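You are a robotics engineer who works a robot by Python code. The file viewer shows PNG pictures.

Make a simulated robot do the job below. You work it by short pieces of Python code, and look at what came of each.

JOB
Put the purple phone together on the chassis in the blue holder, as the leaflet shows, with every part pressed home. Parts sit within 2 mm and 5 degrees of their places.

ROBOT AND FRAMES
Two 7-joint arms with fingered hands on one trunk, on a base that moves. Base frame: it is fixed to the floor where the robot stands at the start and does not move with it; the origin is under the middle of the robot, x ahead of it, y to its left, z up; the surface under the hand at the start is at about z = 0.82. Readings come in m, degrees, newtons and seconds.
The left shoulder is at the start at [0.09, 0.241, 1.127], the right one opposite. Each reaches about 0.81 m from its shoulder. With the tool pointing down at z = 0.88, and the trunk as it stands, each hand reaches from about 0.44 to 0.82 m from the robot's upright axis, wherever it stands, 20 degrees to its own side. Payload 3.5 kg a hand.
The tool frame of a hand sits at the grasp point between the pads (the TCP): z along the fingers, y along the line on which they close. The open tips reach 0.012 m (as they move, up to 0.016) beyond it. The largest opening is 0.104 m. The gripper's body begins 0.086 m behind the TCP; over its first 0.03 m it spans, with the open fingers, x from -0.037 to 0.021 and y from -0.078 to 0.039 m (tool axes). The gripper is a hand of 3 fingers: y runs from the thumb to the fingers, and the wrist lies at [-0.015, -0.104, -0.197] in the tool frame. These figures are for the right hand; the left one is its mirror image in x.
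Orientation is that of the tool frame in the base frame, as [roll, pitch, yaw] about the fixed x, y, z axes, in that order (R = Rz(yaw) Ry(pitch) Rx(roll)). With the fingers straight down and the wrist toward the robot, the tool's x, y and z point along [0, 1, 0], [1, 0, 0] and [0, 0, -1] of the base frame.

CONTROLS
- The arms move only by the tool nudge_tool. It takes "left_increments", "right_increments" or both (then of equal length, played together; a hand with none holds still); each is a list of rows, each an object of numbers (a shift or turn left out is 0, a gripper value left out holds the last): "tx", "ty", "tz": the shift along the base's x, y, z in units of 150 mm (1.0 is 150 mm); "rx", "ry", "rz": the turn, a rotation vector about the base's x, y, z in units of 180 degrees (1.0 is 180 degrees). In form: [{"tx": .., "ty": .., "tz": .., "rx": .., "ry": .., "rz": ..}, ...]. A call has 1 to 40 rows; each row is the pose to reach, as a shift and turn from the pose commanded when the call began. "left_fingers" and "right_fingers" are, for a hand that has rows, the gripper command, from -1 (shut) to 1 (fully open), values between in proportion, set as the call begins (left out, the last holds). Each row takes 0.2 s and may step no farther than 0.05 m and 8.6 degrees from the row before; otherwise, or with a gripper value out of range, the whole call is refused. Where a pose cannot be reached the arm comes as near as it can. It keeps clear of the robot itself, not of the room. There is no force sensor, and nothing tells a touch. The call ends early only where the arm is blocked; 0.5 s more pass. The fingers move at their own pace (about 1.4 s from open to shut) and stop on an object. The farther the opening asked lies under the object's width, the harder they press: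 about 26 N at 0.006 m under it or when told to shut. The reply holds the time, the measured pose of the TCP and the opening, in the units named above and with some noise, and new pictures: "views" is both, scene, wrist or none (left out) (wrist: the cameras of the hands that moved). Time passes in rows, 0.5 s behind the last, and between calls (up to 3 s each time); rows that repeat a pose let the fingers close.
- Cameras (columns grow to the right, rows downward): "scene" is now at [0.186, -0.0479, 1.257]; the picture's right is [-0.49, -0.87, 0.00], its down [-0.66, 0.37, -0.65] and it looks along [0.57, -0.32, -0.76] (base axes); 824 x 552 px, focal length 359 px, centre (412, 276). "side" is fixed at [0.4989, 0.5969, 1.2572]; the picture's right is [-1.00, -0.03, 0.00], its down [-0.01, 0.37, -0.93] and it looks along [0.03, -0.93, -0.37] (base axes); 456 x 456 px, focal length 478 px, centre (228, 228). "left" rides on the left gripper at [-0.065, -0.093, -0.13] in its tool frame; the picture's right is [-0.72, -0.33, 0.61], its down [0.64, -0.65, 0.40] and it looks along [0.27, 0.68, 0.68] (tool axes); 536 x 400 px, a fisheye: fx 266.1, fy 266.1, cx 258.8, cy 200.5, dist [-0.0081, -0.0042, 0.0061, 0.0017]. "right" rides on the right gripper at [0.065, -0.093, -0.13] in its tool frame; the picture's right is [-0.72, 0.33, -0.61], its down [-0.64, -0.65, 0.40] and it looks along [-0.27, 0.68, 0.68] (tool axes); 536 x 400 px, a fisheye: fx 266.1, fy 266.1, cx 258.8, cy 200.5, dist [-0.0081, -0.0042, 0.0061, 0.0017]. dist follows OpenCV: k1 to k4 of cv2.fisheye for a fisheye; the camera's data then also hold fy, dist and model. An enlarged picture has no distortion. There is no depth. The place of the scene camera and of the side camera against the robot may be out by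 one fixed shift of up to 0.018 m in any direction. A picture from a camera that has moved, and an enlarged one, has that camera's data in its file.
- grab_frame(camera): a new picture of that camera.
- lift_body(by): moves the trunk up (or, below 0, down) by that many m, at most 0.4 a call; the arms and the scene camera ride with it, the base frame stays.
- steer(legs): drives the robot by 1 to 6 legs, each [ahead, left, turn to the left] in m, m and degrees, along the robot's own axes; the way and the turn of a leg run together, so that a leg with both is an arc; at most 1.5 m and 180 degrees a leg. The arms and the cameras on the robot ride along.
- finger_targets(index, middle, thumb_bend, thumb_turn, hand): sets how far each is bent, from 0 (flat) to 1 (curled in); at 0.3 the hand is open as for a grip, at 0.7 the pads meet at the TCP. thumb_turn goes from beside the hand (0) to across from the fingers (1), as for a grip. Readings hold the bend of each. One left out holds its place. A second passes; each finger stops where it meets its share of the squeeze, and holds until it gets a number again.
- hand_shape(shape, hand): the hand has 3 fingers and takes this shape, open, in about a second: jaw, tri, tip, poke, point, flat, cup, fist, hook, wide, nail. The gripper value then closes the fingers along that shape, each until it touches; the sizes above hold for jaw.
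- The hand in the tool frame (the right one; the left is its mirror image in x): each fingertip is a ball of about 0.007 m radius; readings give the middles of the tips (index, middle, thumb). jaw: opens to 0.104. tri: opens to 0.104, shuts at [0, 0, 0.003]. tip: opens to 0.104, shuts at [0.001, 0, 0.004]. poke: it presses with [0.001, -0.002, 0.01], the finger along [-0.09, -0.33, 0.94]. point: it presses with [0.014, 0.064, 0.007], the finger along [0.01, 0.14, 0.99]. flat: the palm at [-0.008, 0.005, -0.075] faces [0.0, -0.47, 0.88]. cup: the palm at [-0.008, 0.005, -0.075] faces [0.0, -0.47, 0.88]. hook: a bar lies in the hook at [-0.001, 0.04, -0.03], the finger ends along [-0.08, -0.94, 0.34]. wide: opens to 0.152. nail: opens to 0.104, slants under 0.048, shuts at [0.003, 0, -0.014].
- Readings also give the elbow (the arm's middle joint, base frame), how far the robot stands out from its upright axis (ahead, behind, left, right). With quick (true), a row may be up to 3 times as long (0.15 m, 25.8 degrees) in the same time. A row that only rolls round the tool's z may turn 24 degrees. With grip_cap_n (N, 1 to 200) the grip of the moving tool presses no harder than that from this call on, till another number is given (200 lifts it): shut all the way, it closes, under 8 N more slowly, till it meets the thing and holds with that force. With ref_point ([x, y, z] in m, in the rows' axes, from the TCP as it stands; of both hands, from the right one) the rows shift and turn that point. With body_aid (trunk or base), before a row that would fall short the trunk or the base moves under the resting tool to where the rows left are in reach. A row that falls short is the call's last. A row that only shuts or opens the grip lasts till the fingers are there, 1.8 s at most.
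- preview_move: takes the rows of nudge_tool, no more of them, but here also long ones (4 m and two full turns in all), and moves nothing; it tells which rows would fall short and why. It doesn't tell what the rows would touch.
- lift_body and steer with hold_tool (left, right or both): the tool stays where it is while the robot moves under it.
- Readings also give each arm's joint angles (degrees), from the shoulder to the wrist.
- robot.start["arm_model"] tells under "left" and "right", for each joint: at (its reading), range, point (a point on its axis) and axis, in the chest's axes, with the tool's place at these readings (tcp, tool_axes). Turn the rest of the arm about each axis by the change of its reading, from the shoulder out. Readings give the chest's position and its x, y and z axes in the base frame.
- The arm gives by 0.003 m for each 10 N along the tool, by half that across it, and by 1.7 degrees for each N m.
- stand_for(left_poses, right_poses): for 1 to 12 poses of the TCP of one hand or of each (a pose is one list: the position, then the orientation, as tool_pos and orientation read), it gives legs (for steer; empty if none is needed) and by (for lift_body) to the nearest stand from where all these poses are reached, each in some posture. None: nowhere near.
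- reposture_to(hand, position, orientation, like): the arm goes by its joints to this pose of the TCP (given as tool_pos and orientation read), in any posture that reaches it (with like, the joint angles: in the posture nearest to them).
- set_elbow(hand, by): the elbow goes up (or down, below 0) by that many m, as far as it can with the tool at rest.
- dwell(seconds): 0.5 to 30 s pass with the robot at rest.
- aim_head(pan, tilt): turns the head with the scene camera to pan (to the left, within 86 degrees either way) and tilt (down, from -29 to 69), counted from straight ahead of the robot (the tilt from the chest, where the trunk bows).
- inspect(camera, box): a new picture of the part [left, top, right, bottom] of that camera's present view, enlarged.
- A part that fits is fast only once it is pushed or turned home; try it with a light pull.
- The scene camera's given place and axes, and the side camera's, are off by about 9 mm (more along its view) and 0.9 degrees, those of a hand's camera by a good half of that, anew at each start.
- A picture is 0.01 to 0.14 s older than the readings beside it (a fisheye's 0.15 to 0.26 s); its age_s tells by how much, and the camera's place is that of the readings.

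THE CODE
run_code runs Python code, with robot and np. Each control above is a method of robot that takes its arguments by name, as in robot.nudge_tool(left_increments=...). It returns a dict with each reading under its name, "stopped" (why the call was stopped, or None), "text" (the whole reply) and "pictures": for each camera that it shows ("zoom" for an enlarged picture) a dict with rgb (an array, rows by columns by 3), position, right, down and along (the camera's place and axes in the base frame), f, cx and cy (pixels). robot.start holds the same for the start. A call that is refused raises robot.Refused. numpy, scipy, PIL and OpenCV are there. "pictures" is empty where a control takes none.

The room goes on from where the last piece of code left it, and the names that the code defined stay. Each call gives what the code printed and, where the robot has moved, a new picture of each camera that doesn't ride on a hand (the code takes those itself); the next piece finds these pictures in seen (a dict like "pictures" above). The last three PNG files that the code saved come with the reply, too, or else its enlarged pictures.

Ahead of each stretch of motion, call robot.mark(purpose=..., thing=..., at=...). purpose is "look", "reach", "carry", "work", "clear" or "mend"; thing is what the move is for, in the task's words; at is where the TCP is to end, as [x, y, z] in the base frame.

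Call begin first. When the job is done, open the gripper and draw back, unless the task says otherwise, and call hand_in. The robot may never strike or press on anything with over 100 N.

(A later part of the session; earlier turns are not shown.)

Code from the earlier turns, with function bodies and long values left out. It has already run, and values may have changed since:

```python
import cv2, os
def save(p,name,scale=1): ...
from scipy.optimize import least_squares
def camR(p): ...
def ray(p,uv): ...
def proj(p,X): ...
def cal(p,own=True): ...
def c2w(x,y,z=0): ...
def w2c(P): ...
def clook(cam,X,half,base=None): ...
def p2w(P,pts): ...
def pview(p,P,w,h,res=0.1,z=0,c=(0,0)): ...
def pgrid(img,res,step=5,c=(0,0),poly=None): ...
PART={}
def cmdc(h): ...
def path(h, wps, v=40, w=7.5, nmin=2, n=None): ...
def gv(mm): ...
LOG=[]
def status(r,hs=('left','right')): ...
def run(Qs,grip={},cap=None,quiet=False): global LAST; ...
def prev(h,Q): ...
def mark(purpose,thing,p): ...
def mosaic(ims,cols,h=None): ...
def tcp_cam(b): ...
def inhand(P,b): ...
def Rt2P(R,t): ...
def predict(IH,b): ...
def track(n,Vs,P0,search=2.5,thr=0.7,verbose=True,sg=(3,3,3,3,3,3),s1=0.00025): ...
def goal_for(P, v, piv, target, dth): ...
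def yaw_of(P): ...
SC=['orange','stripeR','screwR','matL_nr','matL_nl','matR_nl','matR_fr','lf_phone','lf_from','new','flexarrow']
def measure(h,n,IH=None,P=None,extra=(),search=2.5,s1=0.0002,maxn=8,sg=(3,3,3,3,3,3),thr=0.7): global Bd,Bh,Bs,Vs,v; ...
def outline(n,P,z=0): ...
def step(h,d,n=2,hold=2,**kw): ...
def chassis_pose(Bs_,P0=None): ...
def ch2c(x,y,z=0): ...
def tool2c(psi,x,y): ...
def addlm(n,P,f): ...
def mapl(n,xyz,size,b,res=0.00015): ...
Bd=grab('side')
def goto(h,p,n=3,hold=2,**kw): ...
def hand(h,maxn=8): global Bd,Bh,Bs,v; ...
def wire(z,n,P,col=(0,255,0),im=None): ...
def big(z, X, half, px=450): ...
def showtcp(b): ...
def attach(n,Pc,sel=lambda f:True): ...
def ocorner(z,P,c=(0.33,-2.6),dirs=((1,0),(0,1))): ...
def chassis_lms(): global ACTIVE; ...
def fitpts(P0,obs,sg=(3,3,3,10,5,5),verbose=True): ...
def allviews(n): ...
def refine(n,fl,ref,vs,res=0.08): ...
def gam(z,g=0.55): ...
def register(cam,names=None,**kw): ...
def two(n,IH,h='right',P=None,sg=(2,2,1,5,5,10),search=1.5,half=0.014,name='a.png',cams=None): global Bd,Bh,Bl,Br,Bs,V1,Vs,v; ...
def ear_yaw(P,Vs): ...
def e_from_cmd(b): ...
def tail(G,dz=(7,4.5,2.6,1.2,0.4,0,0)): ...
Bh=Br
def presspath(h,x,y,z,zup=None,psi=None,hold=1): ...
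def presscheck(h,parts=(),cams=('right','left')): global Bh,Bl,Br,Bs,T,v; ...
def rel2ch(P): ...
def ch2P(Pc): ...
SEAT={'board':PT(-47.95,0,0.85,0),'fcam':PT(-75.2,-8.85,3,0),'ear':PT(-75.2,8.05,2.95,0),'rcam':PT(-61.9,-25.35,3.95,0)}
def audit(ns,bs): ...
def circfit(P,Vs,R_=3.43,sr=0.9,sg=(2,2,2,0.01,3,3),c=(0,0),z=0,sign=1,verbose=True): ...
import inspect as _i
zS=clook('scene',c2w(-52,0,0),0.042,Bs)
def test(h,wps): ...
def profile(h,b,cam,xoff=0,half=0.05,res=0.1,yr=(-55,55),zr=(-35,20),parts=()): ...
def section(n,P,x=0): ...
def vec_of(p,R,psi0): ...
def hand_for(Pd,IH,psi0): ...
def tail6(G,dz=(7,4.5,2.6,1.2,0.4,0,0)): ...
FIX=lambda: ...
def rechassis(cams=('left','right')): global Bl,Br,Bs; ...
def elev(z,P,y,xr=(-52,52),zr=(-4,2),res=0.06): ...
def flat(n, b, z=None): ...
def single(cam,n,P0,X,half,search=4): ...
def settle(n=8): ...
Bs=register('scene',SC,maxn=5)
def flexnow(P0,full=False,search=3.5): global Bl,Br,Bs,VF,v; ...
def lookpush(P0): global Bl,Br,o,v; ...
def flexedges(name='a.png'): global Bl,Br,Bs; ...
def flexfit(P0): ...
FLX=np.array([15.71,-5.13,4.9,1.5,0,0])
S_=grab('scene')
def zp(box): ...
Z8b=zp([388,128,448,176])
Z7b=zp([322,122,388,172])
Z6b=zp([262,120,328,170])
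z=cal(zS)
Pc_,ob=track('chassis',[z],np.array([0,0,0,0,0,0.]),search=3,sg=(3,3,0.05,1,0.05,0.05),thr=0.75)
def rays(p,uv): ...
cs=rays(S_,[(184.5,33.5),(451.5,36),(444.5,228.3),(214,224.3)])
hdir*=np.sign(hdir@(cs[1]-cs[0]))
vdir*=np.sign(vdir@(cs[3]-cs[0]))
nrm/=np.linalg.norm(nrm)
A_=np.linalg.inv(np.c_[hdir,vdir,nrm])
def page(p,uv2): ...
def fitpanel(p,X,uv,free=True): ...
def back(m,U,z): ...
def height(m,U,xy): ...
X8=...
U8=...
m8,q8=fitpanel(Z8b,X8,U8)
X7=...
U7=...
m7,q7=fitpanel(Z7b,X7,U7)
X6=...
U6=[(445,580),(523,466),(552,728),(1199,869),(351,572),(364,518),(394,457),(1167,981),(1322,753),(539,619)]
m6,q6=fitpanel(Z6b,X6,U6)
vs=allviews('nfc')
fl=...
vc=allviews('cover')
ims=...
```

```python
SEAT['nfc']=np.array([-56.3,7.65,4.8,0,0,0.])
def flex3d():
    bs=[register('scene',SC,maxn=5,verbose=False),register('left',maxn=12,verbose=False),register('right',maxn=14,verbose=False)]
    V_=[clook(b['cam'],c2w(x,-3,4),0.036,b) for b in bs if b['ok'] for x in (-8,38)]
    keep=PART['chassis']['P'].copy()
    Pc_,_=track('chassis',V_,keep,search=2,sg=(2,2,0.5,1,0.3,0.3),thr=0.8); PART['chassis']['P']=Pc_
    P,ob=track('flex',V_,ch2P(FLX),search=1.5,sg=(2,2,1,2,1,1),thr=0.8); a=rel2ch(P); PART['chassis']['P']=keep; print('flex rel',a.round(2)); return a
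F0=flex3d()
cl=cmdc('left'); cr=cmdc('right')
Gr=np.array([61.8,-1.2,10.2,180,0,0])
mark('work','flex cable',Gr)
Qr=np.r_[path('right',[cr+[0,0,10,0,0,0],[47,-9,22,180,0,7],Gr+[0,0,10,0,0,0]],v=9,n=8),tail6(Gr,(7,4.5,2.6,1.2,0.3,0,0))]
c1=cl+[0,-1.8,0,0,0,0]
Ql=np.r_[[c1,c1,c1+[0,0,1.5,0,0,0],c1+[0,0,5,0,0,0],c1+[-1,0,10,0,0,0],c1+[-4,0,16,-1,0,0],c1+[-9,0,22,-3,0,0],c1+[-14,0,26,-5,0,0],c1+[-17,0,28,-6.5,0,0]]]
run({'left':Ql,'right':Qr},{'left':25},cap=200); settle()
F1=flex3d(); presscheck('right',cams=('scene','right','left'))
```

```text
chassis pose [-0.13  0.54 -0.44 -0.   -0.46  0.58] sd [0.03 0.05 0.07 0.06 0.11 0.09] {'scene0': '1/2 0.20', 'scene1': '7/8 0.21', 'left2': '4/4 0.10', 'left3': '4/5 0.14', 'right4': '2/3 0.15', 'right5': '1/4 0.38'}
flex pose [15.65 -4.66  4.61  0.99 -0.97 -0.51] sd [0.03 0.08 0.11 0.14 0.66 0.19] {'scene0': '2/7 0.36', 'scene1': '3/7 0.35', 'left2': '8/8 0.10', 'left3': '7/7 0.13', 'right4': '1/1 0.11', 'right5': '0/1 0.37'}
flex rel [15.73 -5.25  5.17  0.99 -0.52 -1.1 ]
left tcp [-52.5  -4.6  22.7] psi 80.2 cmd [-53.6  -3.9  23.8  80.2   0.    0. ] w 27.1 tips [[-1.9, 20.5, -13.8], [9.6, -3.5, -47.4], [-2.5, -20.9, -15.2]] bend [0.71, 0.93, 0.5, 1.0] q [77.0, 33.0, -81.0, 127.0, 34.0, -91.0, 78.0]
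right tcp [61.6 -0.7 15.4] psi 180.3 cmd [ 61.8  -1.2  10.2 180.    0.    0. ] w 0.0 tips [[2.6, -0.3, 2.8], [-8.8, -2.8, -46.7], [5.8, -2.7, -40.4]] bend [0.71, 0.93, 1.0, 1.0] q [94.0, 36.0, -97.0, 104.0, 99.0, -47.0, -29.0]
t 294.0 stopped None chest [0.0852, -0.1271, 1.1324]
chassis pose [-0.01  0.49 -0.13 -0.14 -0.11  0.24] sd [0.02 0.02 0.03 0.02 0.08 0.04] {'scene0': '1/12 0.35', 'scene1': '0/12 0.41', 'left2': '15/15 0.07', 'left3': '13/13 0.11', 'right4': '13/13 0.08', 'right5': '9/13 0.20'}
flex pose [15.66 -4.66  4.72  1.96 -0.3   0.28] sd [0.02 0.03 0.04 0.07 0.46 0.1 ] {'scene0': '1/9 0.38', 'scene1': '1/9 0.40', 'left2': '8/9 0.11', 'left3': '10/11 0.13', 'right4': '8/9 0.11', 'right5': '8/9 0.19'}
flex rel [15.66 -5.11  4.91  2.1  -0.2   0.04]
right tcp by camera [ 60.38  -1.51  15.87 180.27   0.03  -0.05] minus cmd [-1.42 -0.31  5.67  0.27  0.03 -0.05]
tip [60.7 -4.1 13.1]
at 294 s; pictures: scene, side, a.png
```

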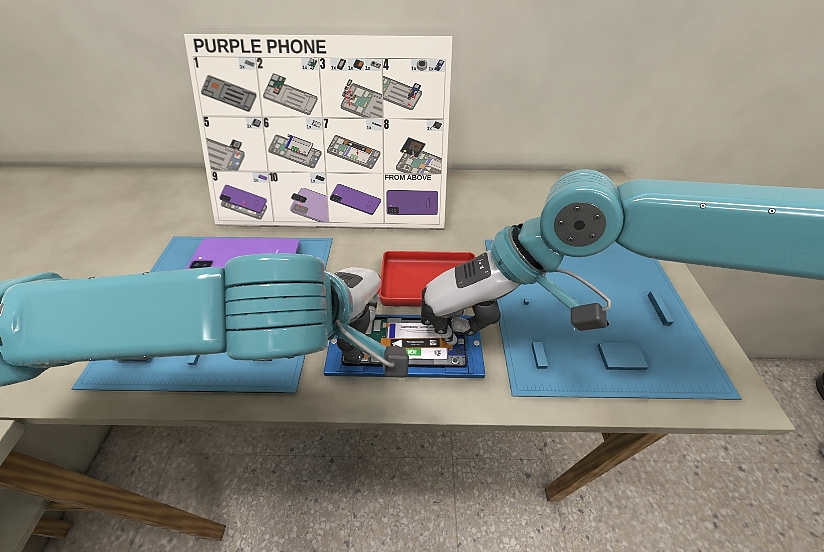

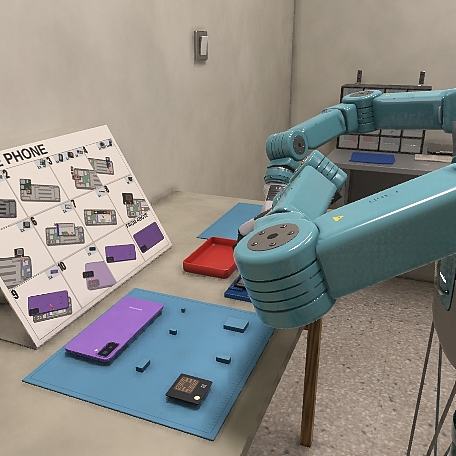

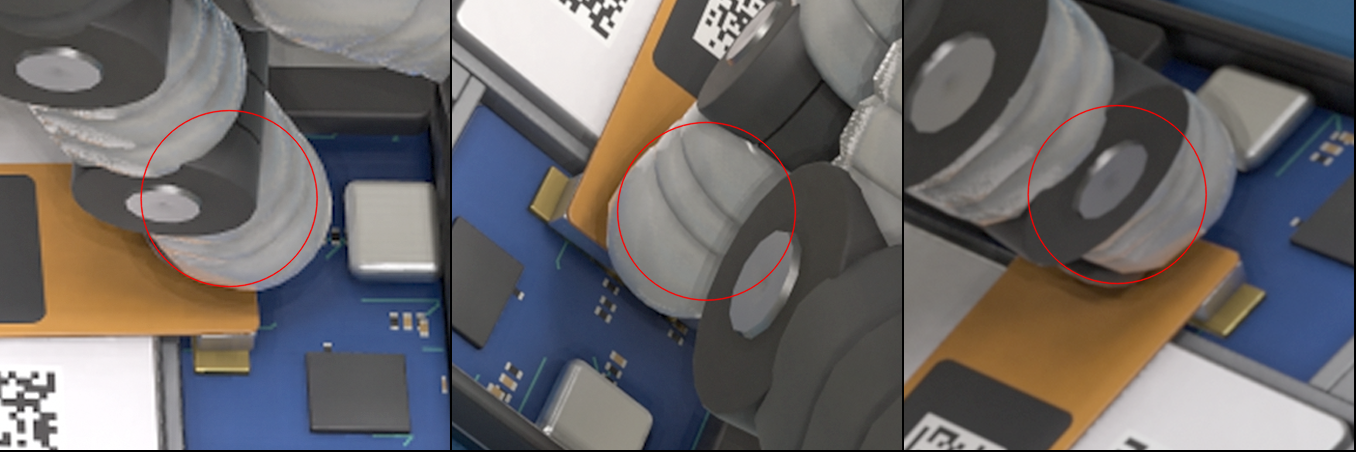

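```python
FLX=np.array([15.68,-5.12,4.9,2.1,0,0])
cl=cmdc('left'); cr=cmdc('right')
Gl=np.array([-360.5,-10.3,7,0,0,0])
Ql=np.r_[path('left',[[-110,-6,45,66,0,0],[-250,-9,50,25,0,0],Gl+[0,0,14,0,0,0]],v=32,w=6.5,n=21),tail6(Gl,(9,5.5,3,1.3,0.4,0,0,0))]
Gm=np.array([17.2,-2.3,10.2,180,0,0]); Gp=np.array([-28.2,-3.9,10.2,180,0,0])
def hop(a,b,lift=11,n=7):
    # lift, cross and press in one flowing stroke
    s=np.linspace(0,1,n+1)[1:]; e=s*s*(3-2*s); Q=[a+[0,0,lift*0.35,0,0,0],a+[0,0,lift*0.75,0,0,0]]
    Q+=[a+(b-a)*e_+[0,0,lift*(1+0.15*np.sin(np.pi*s_)),0,0,0] if s_<1 else b+[0,0,lift*0.8,0,0,0] for s_,e_ in zip(s,e)]
    return np.r_[Q,tail6(b,(5.5,3,1.2,0.2,0,0))]
Qr=np.r_[hop(cr,Gm,n=6),hop(Gm,Gp,n=6)]
print(len(Ql),len(Qr)); prev('left',Ql); prev('right',Qr)
mark('reach','coil plate',Gl)
run({'left':Ql,'right':Qr},{'left':48}); settle()
presscheck('right',cams=('scene','right'))
v=hand('left')
```

```text
29 28
every row is in reach
left fingertips at the last pose, as now bent (base frame): [[0.567, 0.082, 0.853], [0.586, 0.101, 0.886], [0.581, 0.121, 0.854]]
every row is in reach
right fingertips at the last pose, as now bent (base frame): [[0.466, -0.212, 0.84], [0.476, -0.218, 0.89], [0.461, -0.213, 0.884]]
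left tcp [-358.1   -9.4    4.9] psi 0.4 cmd [-360.5  -10.3    7.     0.     0.     0. ] w 48.7 tips [[-1.5, 31.6, -13.9], [9.6, -3.5, -47.4], [-1.1, -32.0, -13.5]] bend [0.6, 0.93, 0.38, 1.0] q [77.0, 72.0, -76.0, 87.0, 120.0, -74.0, -85.0]
right tcp [-28.6  -2.8  15.3] psi 180.3 cmd [-28.2  -3.9  10.2 180.    0.    0. ] w 0.0 tips [[2.6, -0.3, 2.8], [-8.8, -2.8, -46.7], [5.8, -2.7, -40.4]] bend [0.71, 0.93, 1.0, 1.0] q [95.0, 20.0, -98.0, 95.0, 95.0, -45.0, -19.0]
t 300.1 stopped None chest [0.0853, -0.1272, 1.1324]
left reg n 4 of 22 med 0.05 max 0.09 e [ 0.    0.01 -0.05] [-3.1 -0.4 -0. ] WEAK
right tcp by camera [-28.69  -2.29  16.4  180.38   0.01   0.09] minus cmd [-0.49  1.61  6.2   0.38  0.01  0.09]
tip [-28.4  -4.9  13.6]
left reg n 4 of 20 med 0.05 max 0.09 e [-0.    0.01 -0.05] [-3.1 -0.4  0. ] WEAK
left reg n 5 of 20 med 0.04 max 0.07 e [-0.02 -0.01 -0.04] [-3.  -0.4  0.1] 
left tcp by camera [-357.75   -9.01    6.81    0.23    0.33    0.09] minus cmd [ 2.75  1.29 -0.19  0.23  0.33  0.09]
at 300 s; pictures: scene, side, a.png
```

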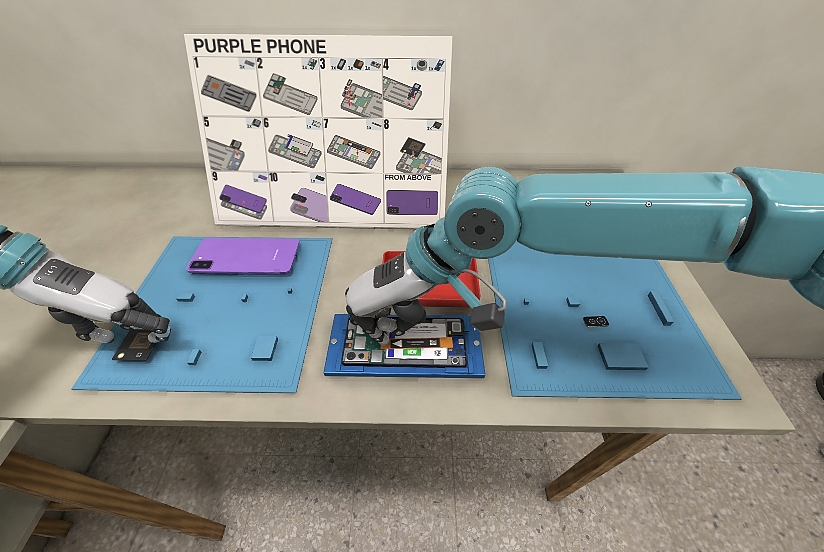

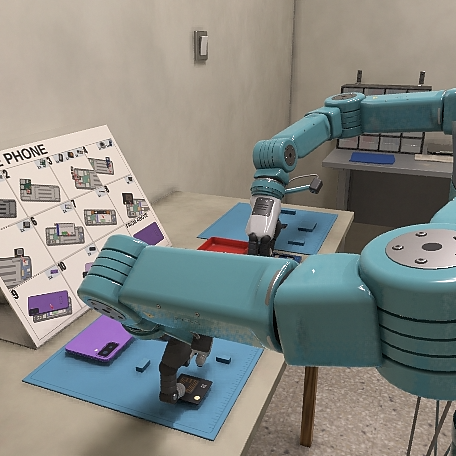

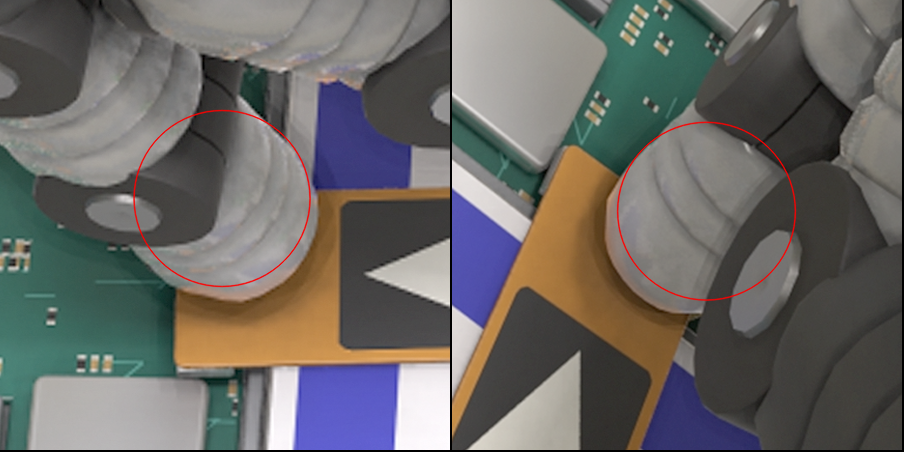

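```python
P=measure('left','nfc',P=PART['nfc']['P'],search=1.5,sg=(2,2,2,1,0.1,0.1))
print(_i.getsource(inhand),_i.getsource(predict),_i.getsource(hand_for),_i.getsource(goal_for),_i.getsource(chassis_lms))
tp,tR=tcp_cam(Bh); print('plate centre in tool',((c2w(*P[:3])-tp)@tR*1000).round(2))
save(profile('left',Bh,Bs,xoff=-1.3,half=0.045,res=0.07,yr=(-45,45),zr=(-28,18),parts=[section('nfc',P,0)[:1].tolist()*0+p2w(P,[(-22.75,0,0),(22.75,0,0),(22.75,0,-1.8),(-22.75,0,-1.8)]).tolist()]),'a.png')
X=c2w(*P[:3]); save(mosaic([wire(gam(big(clook(b['cam'],X,0.045,b),X,0.045,600),0.7),'nfc',P) for b in (Bs,Bh,Bd)],3),'b.png')
```

```text
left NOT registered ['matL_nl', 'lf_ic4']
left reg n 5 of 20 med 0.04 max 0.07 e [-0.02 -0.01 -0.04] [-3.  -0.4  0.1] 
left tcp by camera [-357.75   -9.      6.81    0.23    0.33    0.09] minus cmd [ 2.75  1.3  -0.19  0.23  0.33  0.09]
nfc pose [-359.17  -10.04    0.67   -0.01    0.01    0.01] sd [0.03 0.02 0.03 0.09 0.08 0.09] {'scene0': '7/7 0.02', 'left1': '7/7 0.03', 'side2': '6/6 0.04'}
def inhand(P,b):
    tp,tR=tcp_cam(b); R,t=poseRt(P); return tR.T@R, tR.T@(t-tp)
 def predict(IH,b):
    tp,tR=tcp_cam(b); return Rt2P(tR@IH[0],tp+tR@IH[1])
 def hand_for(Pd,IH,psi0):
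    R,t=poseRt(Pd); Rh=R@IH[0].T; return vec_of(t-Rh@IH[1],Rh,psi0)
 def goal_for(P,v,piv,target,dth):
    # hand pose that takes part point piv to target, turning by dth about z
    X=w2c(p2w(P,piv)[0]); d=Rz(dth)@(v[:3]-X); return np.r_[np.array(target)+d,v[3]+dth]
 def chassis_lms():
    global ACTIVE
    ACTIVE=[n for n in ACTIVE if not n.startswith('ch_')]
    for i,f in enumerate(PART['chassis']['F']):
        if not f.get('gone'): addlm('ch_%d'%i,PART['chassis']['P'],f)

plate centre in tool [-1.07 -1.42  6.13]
at 300 s; pictures: a.png, b.png
```

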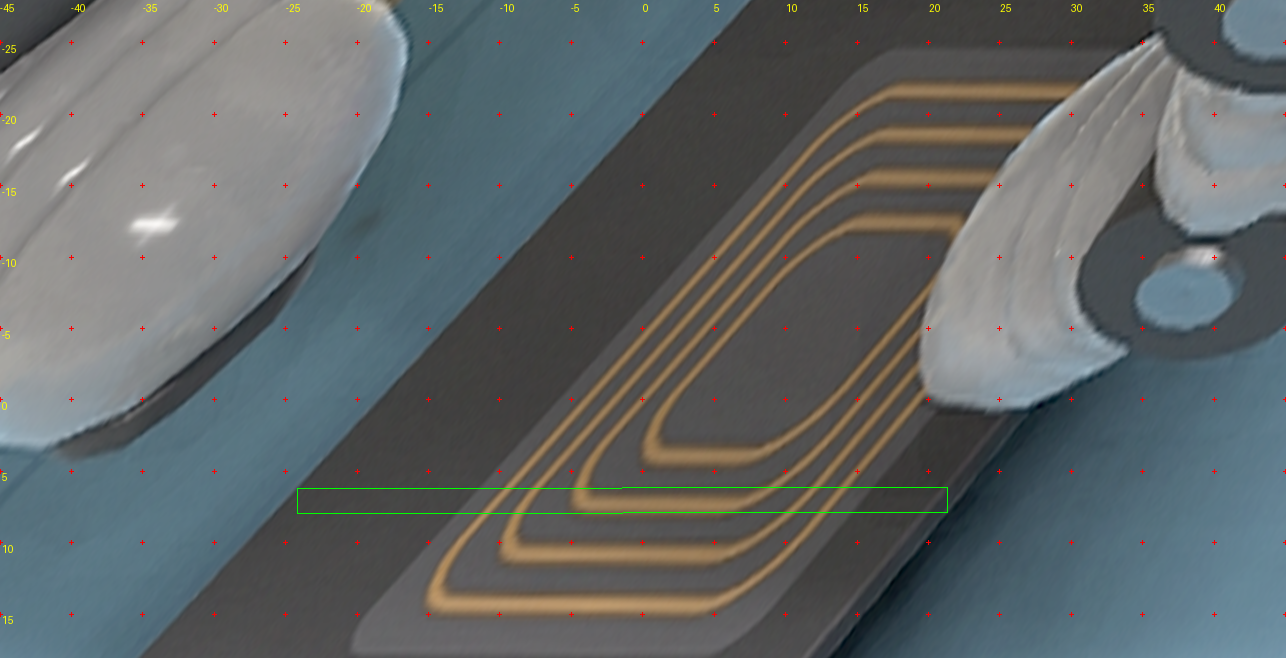

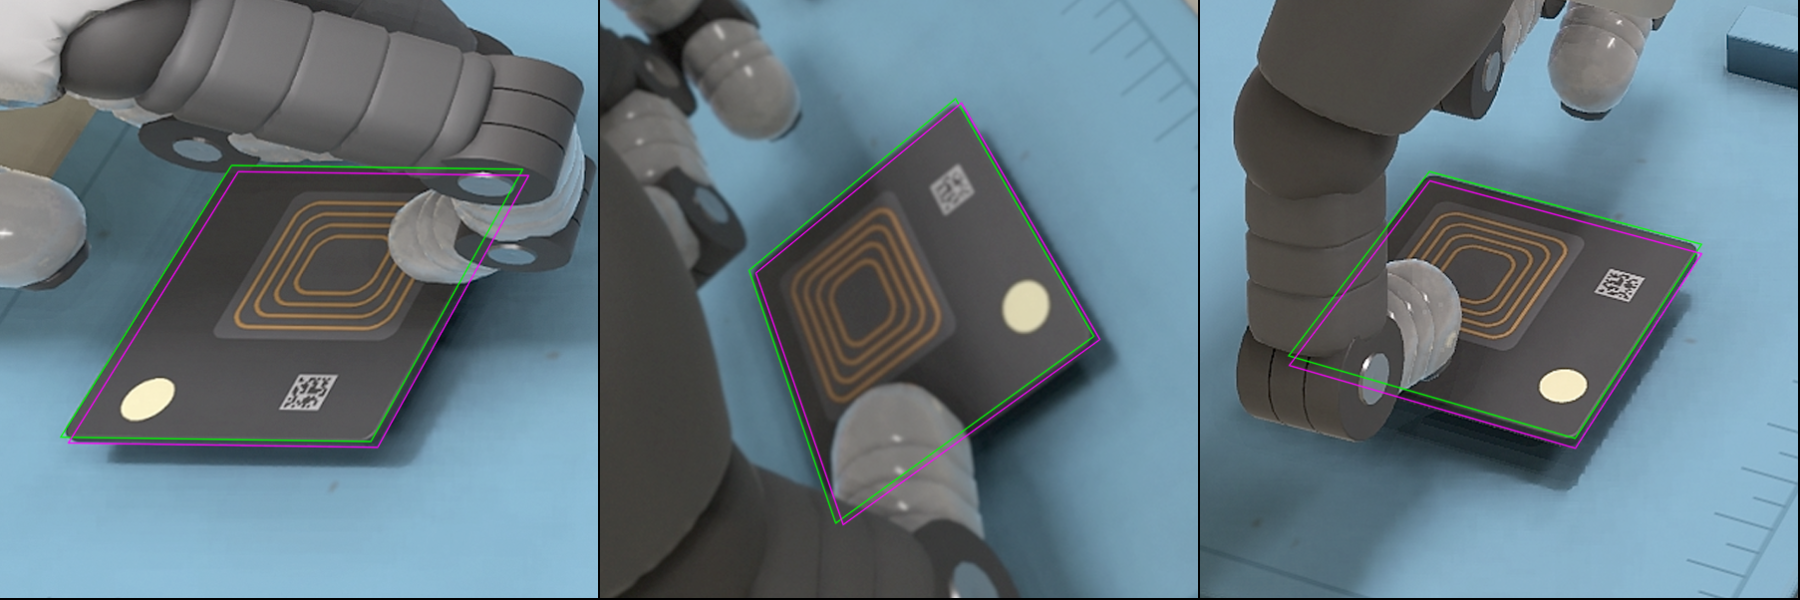

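```python
tp,tR=tcp_cam(Bh); ims=[]; NV={}
for nm,y in (('th',-26),('ix',26)):
    X=tp+tR@np.array([-1.3,y,-6.5])/1000
    for b in (Bs,Bh,Bd):
        z=gam(big(clook(b['cam'],X,0.011,b),X,0.011,560),0.6); NV[nm,b['cam']]=z
        im=z['rgb'].copy()
        pts=[tp+tR@np.array([x,y,-5.8])/1000 for x in (-5.5,2.9)]
        uv=proj(z,np.array(pts)); cv2.line(im,tuple(uv[0].round().astype(int)),tuple(uv[1].round().astype(int)),(0,255,0),1)
        ims.append(im)
save(mosaic(ims,3),'a.png')
```

```text
at 300 s; pictures: a.png
```

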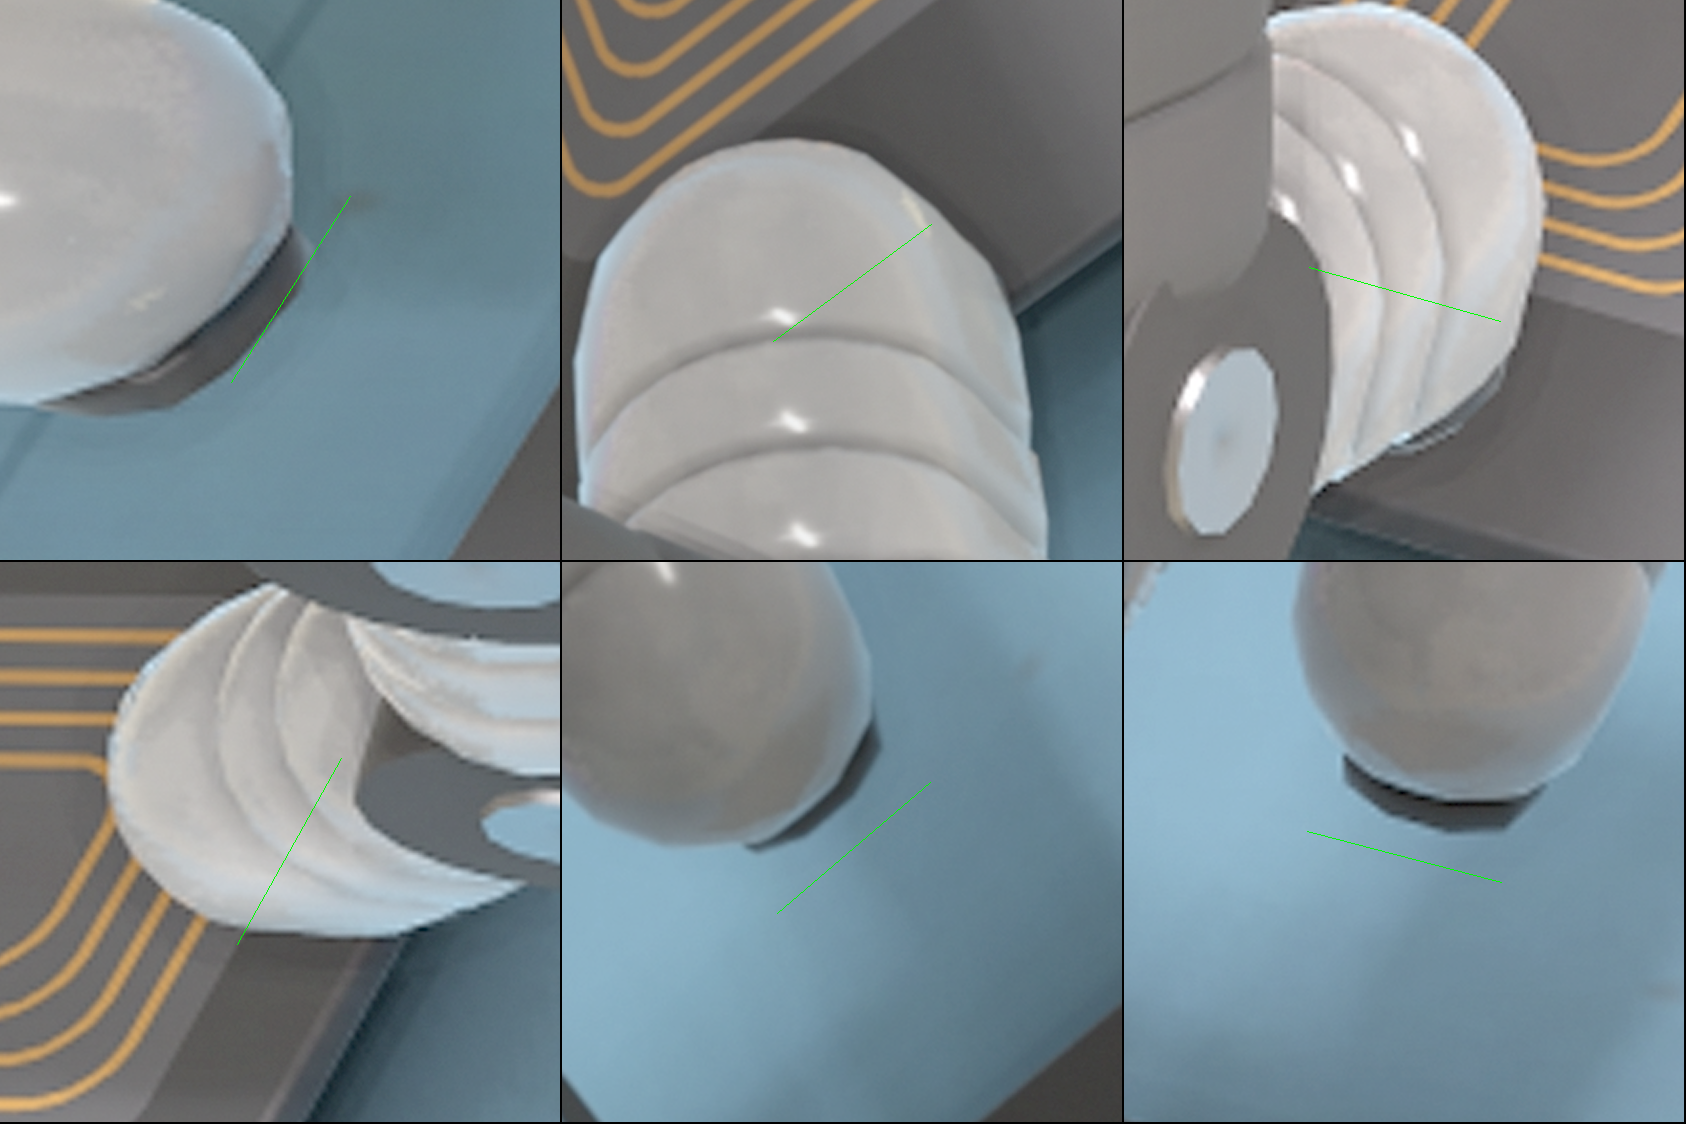

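```python
def line_yz(z,uv):
    d=ray(z,np.array(uv,float))[0]@tR; o=(z['position']-tp)@tR*1000; return o,d
def tri2(a,b):
    A=np.zeros((3,3)); B=np.zeros(3)
    for o,d in (a,b): M_=np.eye(3)-np.outer(d,d); A+=M_; B+=M_@o
    X=np.linalg.solve(A,B); return X.round(2),[round(float(np.linalg.norm(np.cross(X-o,d))),2) for o,d in (a,b)]
for ul,us in (((319,181),(421,225)),((283,246),(381,266)),((283,246),(326,269)),((196,290),(220,223)),((196,290),(261,253)),((250,264),(326,269))):
    print(ul,us,tri2(line_yz(NV['ix','left'],ul),line_yz(NV['ix','side'],us)))
import linecache
keys=[k for k in linecache.cache if k.startswith('<') or 'piece' in k or 'code' in k]
print(len(keys),keys[:3])
for r,c in LOG:
    w=r['left_grip_width']*1000; w2=r['right_grip_width']*1000
    pl=w2c(c['left'][0]); pr=w2c(c['right'][0])
    if (pl[0]<-110 and pl[2]<-3) or (pr[0]>110 and pr[2]<-3): print(r['time_s'],'L',pl.round(1),round(w,1),'R',pr.round(1),round(w2,1))
```

```text
(319, 181) (421, 225) (array([ -9.47,  20.09, -15.62]), [0.69, 0.69])
(283, 246) (381, 266) (array([-4.89, 24.56, -9.52]), [1.38, 1.38])
(283, 246) (326, 269) (array([-2.2 , 27.6 , -6.19]), [0.33, 0.33])
(196, 290) (220, 223) (array([ 2.88, 29.52, -5.49]), [0.06, 0.06])
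(196, 290) (261, 253) (array([ 4.  , 33.45, -1.34]), [0.9, 0.9])
(250, 264) (326, 269) (array([-0.42, 29.75, -4.4 ]), [1.05, 1.05])
226 ['code0', 'code1', 'code2']
10.8 L [-188.     2.9   -8.2] 48.6 R [345.2   6.5 256.5] 26.1
11.2 L [-188.3    2.9   -9. ] 48.6 R [345.2   6.5 256.5] 26.1
12.2 L [-188.3    2.9   -9. ] 39.6 R [345.2   6.5 256.5] 26.1
34.9 L [-180.    93.9   -6.9] 9.5 R [345.2   6.5 256.5] 26.1
36.3 L [-180.    93.9   -6.9] 2.9 R [345.2   6.5 256.5] 26.1
44.2 L [-215.   10.   55.] 23.1 R [309.3  88.2  -7. ] 18.2
45.3 L [-215.   10.   55.] 23.1 R [309.3  88.2 -13.9] 18.2
45.7 L [-215.   10.   55.] 23.1 R [309.3  88.2 -14.4] 18.2
47.1 L [-215.   10.   55.] 23.1 R [309.3  88.2 -14.4] 9.3
59.8 L [-215.   10.   55.] 23.1 R [371.9 -19.4  -5. ] 17.5
61.1 L [-215.   10.   55.] 23.1 R [373.9 -19.7 -14.2] 17.5
61.9 L [-215.   10.   55.] 23.1 R [373.9 -19.7 -16. ] 17.5
63.3 L [-215.   10.   55.] 23.1 R [373.9 -19.7 -16. ] 9.8
88.7 L [-215.   10.   55.] 23.1 R [178.   78.3  -6.8] 12.4
90.1 L [-215.   10.   55.] 23.1 R [178.   78.3  -6.8] 5.0
101.9 L [-215.4   38.1   55. ] 23.1 R [307.7 160.5  -9. ] 24.9
103.4 L [-215.4   38.1   55. ] 23.1 R [308.9 161.1 -17. ] 25.3
104.9 L [-215.4   38.1   55. ] 23.1 R [308.9 161.1 -17. ] 16.0
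129.2 L [-259.6   30.7   -9.5] 24.8 R [172.  22.  45.] 0.0
130.3 L [-260.8   29.9  -14.2] 24.9 R [172.  22.  45.] 0.0
131.8 L [-260.8   29.9  -14.2] 16.1 R [172.  22.  45.] 0.0
161.2 L [-177.7    5.    52. ] 22.8 R [288.1 -17.6  -5.9] 53.3
163.0 L [-177.7    5.    52. ] 22.8 R [288.1 -17.6  -5.9] 50.6
180.3 L [14.9  2.3  9.4] 0.0 R [225.5 167.8  -9.5] 20.0
182.2 L [16.4 -1.3 12. ] 0.0 R [225.5 167.8  -9.5] 20.0
185.2 L [-31.6  24.3  11. ] 0.0 R [226.5 168.5 -17.6] 20.0
187.3 L [-150.    8.   42.] 0.0 R [226.5 168.5 -17.6] 9.6
at 300 s; pictures: none, as the robot has not moved
```

```python
cl=cmdc('left'); cr=cmdc('right')
want=np.array([-359.17-0.3,-10.04+1.3,-7.2])
Gl=cl+np.r_[want-v[:3],-0.2,-0.3,-0.1]
Ql=np.r_[path('left',[Gl+[0,0,5,0,0,0]],n=4),tail6(Gl,(3,1.5,0.5,0,0,0))]
Qr=path('right',[cr+[0,0,12,0,0,0],[30,10,36,180,0,0],[100,25,38,180,0,0]],v=25,n=10)
mark('reach','coil plate',Gl)
run({'left':Ql,'right':Qr}); settle()
P=measure('left','nfc',P=P,search=1.5,sg=(2,2,2,1,0.1,0.1))
tp,tR=tcp_cam(Bh); print('plate centre in tool',((c2w(*P[:3])-tp)@tR*1000).round(2))
ims=[]
for y in (-24,24):
    X=tp+tR@np.array([-1.3,y,-7])/1000
    ims+=[wire(gam(big(clook(b['cam'],X,0.013,b),X,0.013,560),0.6),'nfc',P) for b in (Bs,Bh,Bd)]
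save(mosaic(ims,3),'a.png')
```

```text
left tcp [-359.7   -7.9   -7.9] psi 359.7 cmd [-362.2  -10.    -7.    -0.2   -0.3   -0.1] w 48.7 tips [[-1.5, 31.6, -13.9], [9.6, -3.5, -47.4], [-1.1, -32.0, -13.5]] bend [0.6, 0.93, 0.38, 1.0] q [75.0, 71.0, -76.0, 85.0, 120.0, -74.0, -87.0]
right tcp [101.6  23.6  40.3] psi 180.4 cmd [100.  25.  38. 180.   0.   0.] w 0.0 tips [[2.0, 0.7, 2.5], [-8.8, -2.8, -46.7], [5.8, -2.7, -40.4]] bend [0.71, 0.93, 1.0, 1.0] q [96.0, 40.0, -94.0, 100.0, 106.0, -53.0, -38.0]
t 302.5 stopped None chest [0.0859, -0.1267, 1.1321]
left reg n 3 of 20 med 0.02 max 0.04 e [-0.   -0.09 -0.09] [-1.  -0.4  0.4] WEAK
left reg n 8 of 16 med 0.17 max 0.37 e [-0.07 -0.08 -0.11] [-1.  -0.6  0.5] 
left tcp by camera [-359.     -7.76   -7.2    -0.21   -0.15    0.08] minus cmd [ 3.23  2.28 -0.19 -0.01  0.15  0.18]
nfc pose [-359.2   -10.03    0.65    0.04    0.      0.  ] sd [0.03 0.02 0.03 0.09 0.08 0.09] {'scene0': '6/6 0.01', 'left1': '8/8 0.04', 'side2': '8/8 0.02'}
plate centre in tool [-2.3  -0.2  -7.84]
at 302 s; pictures: scene, side, a.png
```

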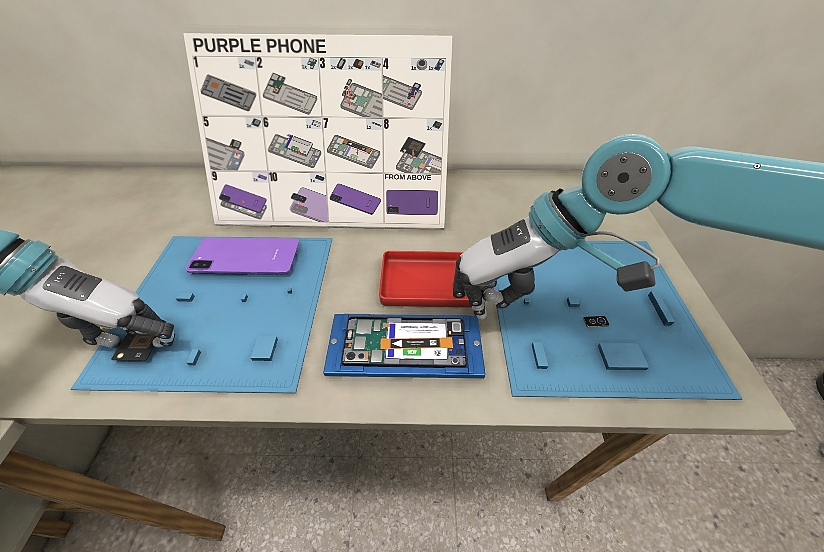

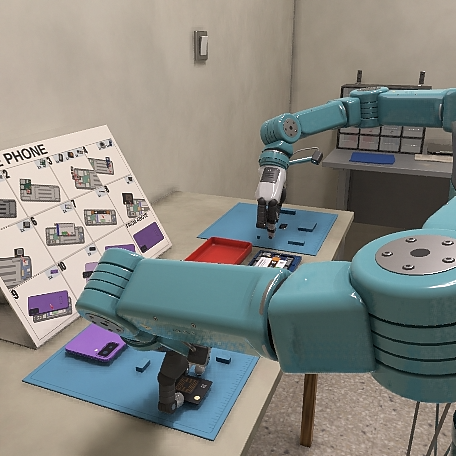

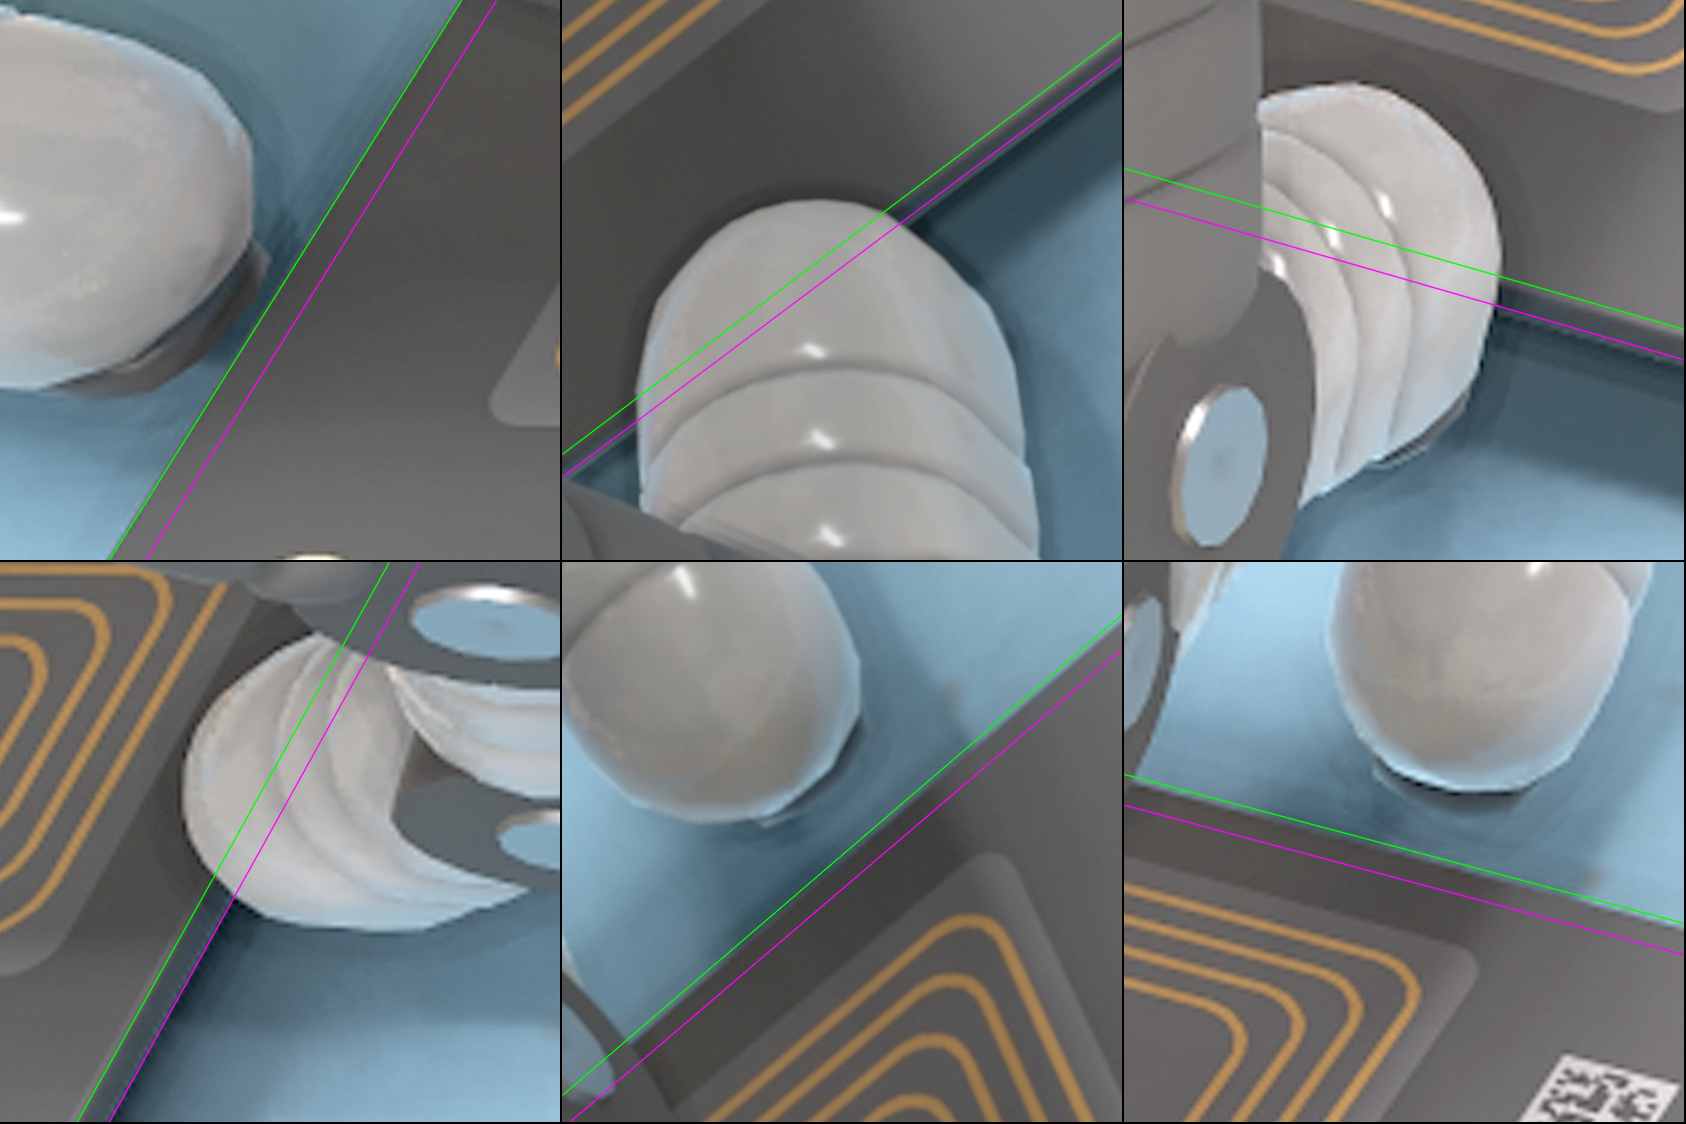

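```python
r=step('left',[0,-0.6,-0.55],n=1,hold=4,grip={'left':0},cap=5); status(r,['left']); settle()
P=measure('left','nfc',P=P,search=2,sg=(2,2,2,2,2,2))
tp,tR=tcp_cam(Bh); print('plate centre in tool',((c2w(*P[:3])-tp)@tR*1000).round(2))
ims=[]
for y in (-24,24):
    X=tp+tR@np.array([-1.3,y,-7])/1000
    ims+=[wire(gam(big(clook(b['cam'],X,0.013,b),X,0.013,500),0.6),'nfc',P) for b in (Bs,Bh,Bd)]
save(mosaic(ims,3),'a.png'); PN=P.copy(); IH=inhand(P,Bh)
Br=register('right',FIX(),maxn=14)
print(chassis_pose([Bs]+([Br] if Br['ok'] else [])).round(2))
zz=clook('scene',c2w(0,0,4),0.09,Bs); Pc_=PART['chassis']['P']
Pf,ob=track('flex',[clook(b['cam'],c2w(x,-3,4),0.036,b) for b in (Bs,Br) for x in (-8,38)],ch2P(FLX),search=1.5,sg=(2,2,1,2,1,1),thr=0.8); print('flex rel',rel2ch(Pf).round(2))
save(pgrid(pview(gam(zz,0.8),Pc_,176,86,0.1,z=4.5),0.1,10,poly=[(-32.3,-13),(63.6,-13),(63.6,3),(-32.3,3)]),'b.png')
```

```text
left tcp [-359.1   -9.8   -9.5] psi 359.7 cmd [-362.2  -10.6   -7.6   -0.2   -0.3   -0.1] w 39.8 tips [[-1.1, 26.8, -14.3], [9.3, -4.1, -56.1], [-1.7, -29.1, -15.2]] bend [0.65, 0.99, 0.42, 1.0] q [75.0, 71.0, -76.0, 85.0, 120.0, -74.0, -87.0]
t 304.3 stopped None chest [0.0858, -0.1267, 1.1321]
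left reg n 9 of 20 med 0.10 max 0.25 e [-0.06 -0.03 -0.03] [-2.5  0.6  0.8] 
left tcp by camera [-359.16   -8.86   -7.72   -0.23   -0.16    0.02] minus cmd [ 3.06  1.77 -0.16 -0.03  0.14  0.12]
nfc pose [-359.09  -10.85    0.64    0.25   -0.03    0.17] sd [0.03 0.03 0.04 0.1  0.16 0.2 ] {'scene0': '5/5 0.06', 'left1': '8/8 0.06', 'side2': '8/8 0.05'}
plate centre in tool [-2.01  0.08 -8.35]
right reg n 11 of 20 med 0.12 max 0.17 e [-0.    0.12 -0.09] [ 0.6 -1.6 -0.1] 
chassis pose [-0.27 -0.09  0.06 -0.19  0.    0.07] sd [0.01 0.02 0.02 0.02 0.02 0.02] {'scene0': '16/17 0.10', 'scene1': '22/22 0.07', 'right2': '14/14 0.13', 'right3': '20/20 0.11'}
[-0.27 -0.09  0.06 -0.19  0.    0.07]
flex pose [15.46 -5.28  5.08  2.06 -0.39 -0.11] sd [0.02 0.02 0.03 0.04 0.37 0.06] {'scene0': '11/11 0.03', 'scene1': '11/11 0.05', 'right2': '11/11 0.08', 'right3': '11/11 0.07'}
flex rel [15.75 -5.13  5.04  2.26 -0.4  -0.18]
at 304 s; pictures: scene, side, a.png, b.png
```

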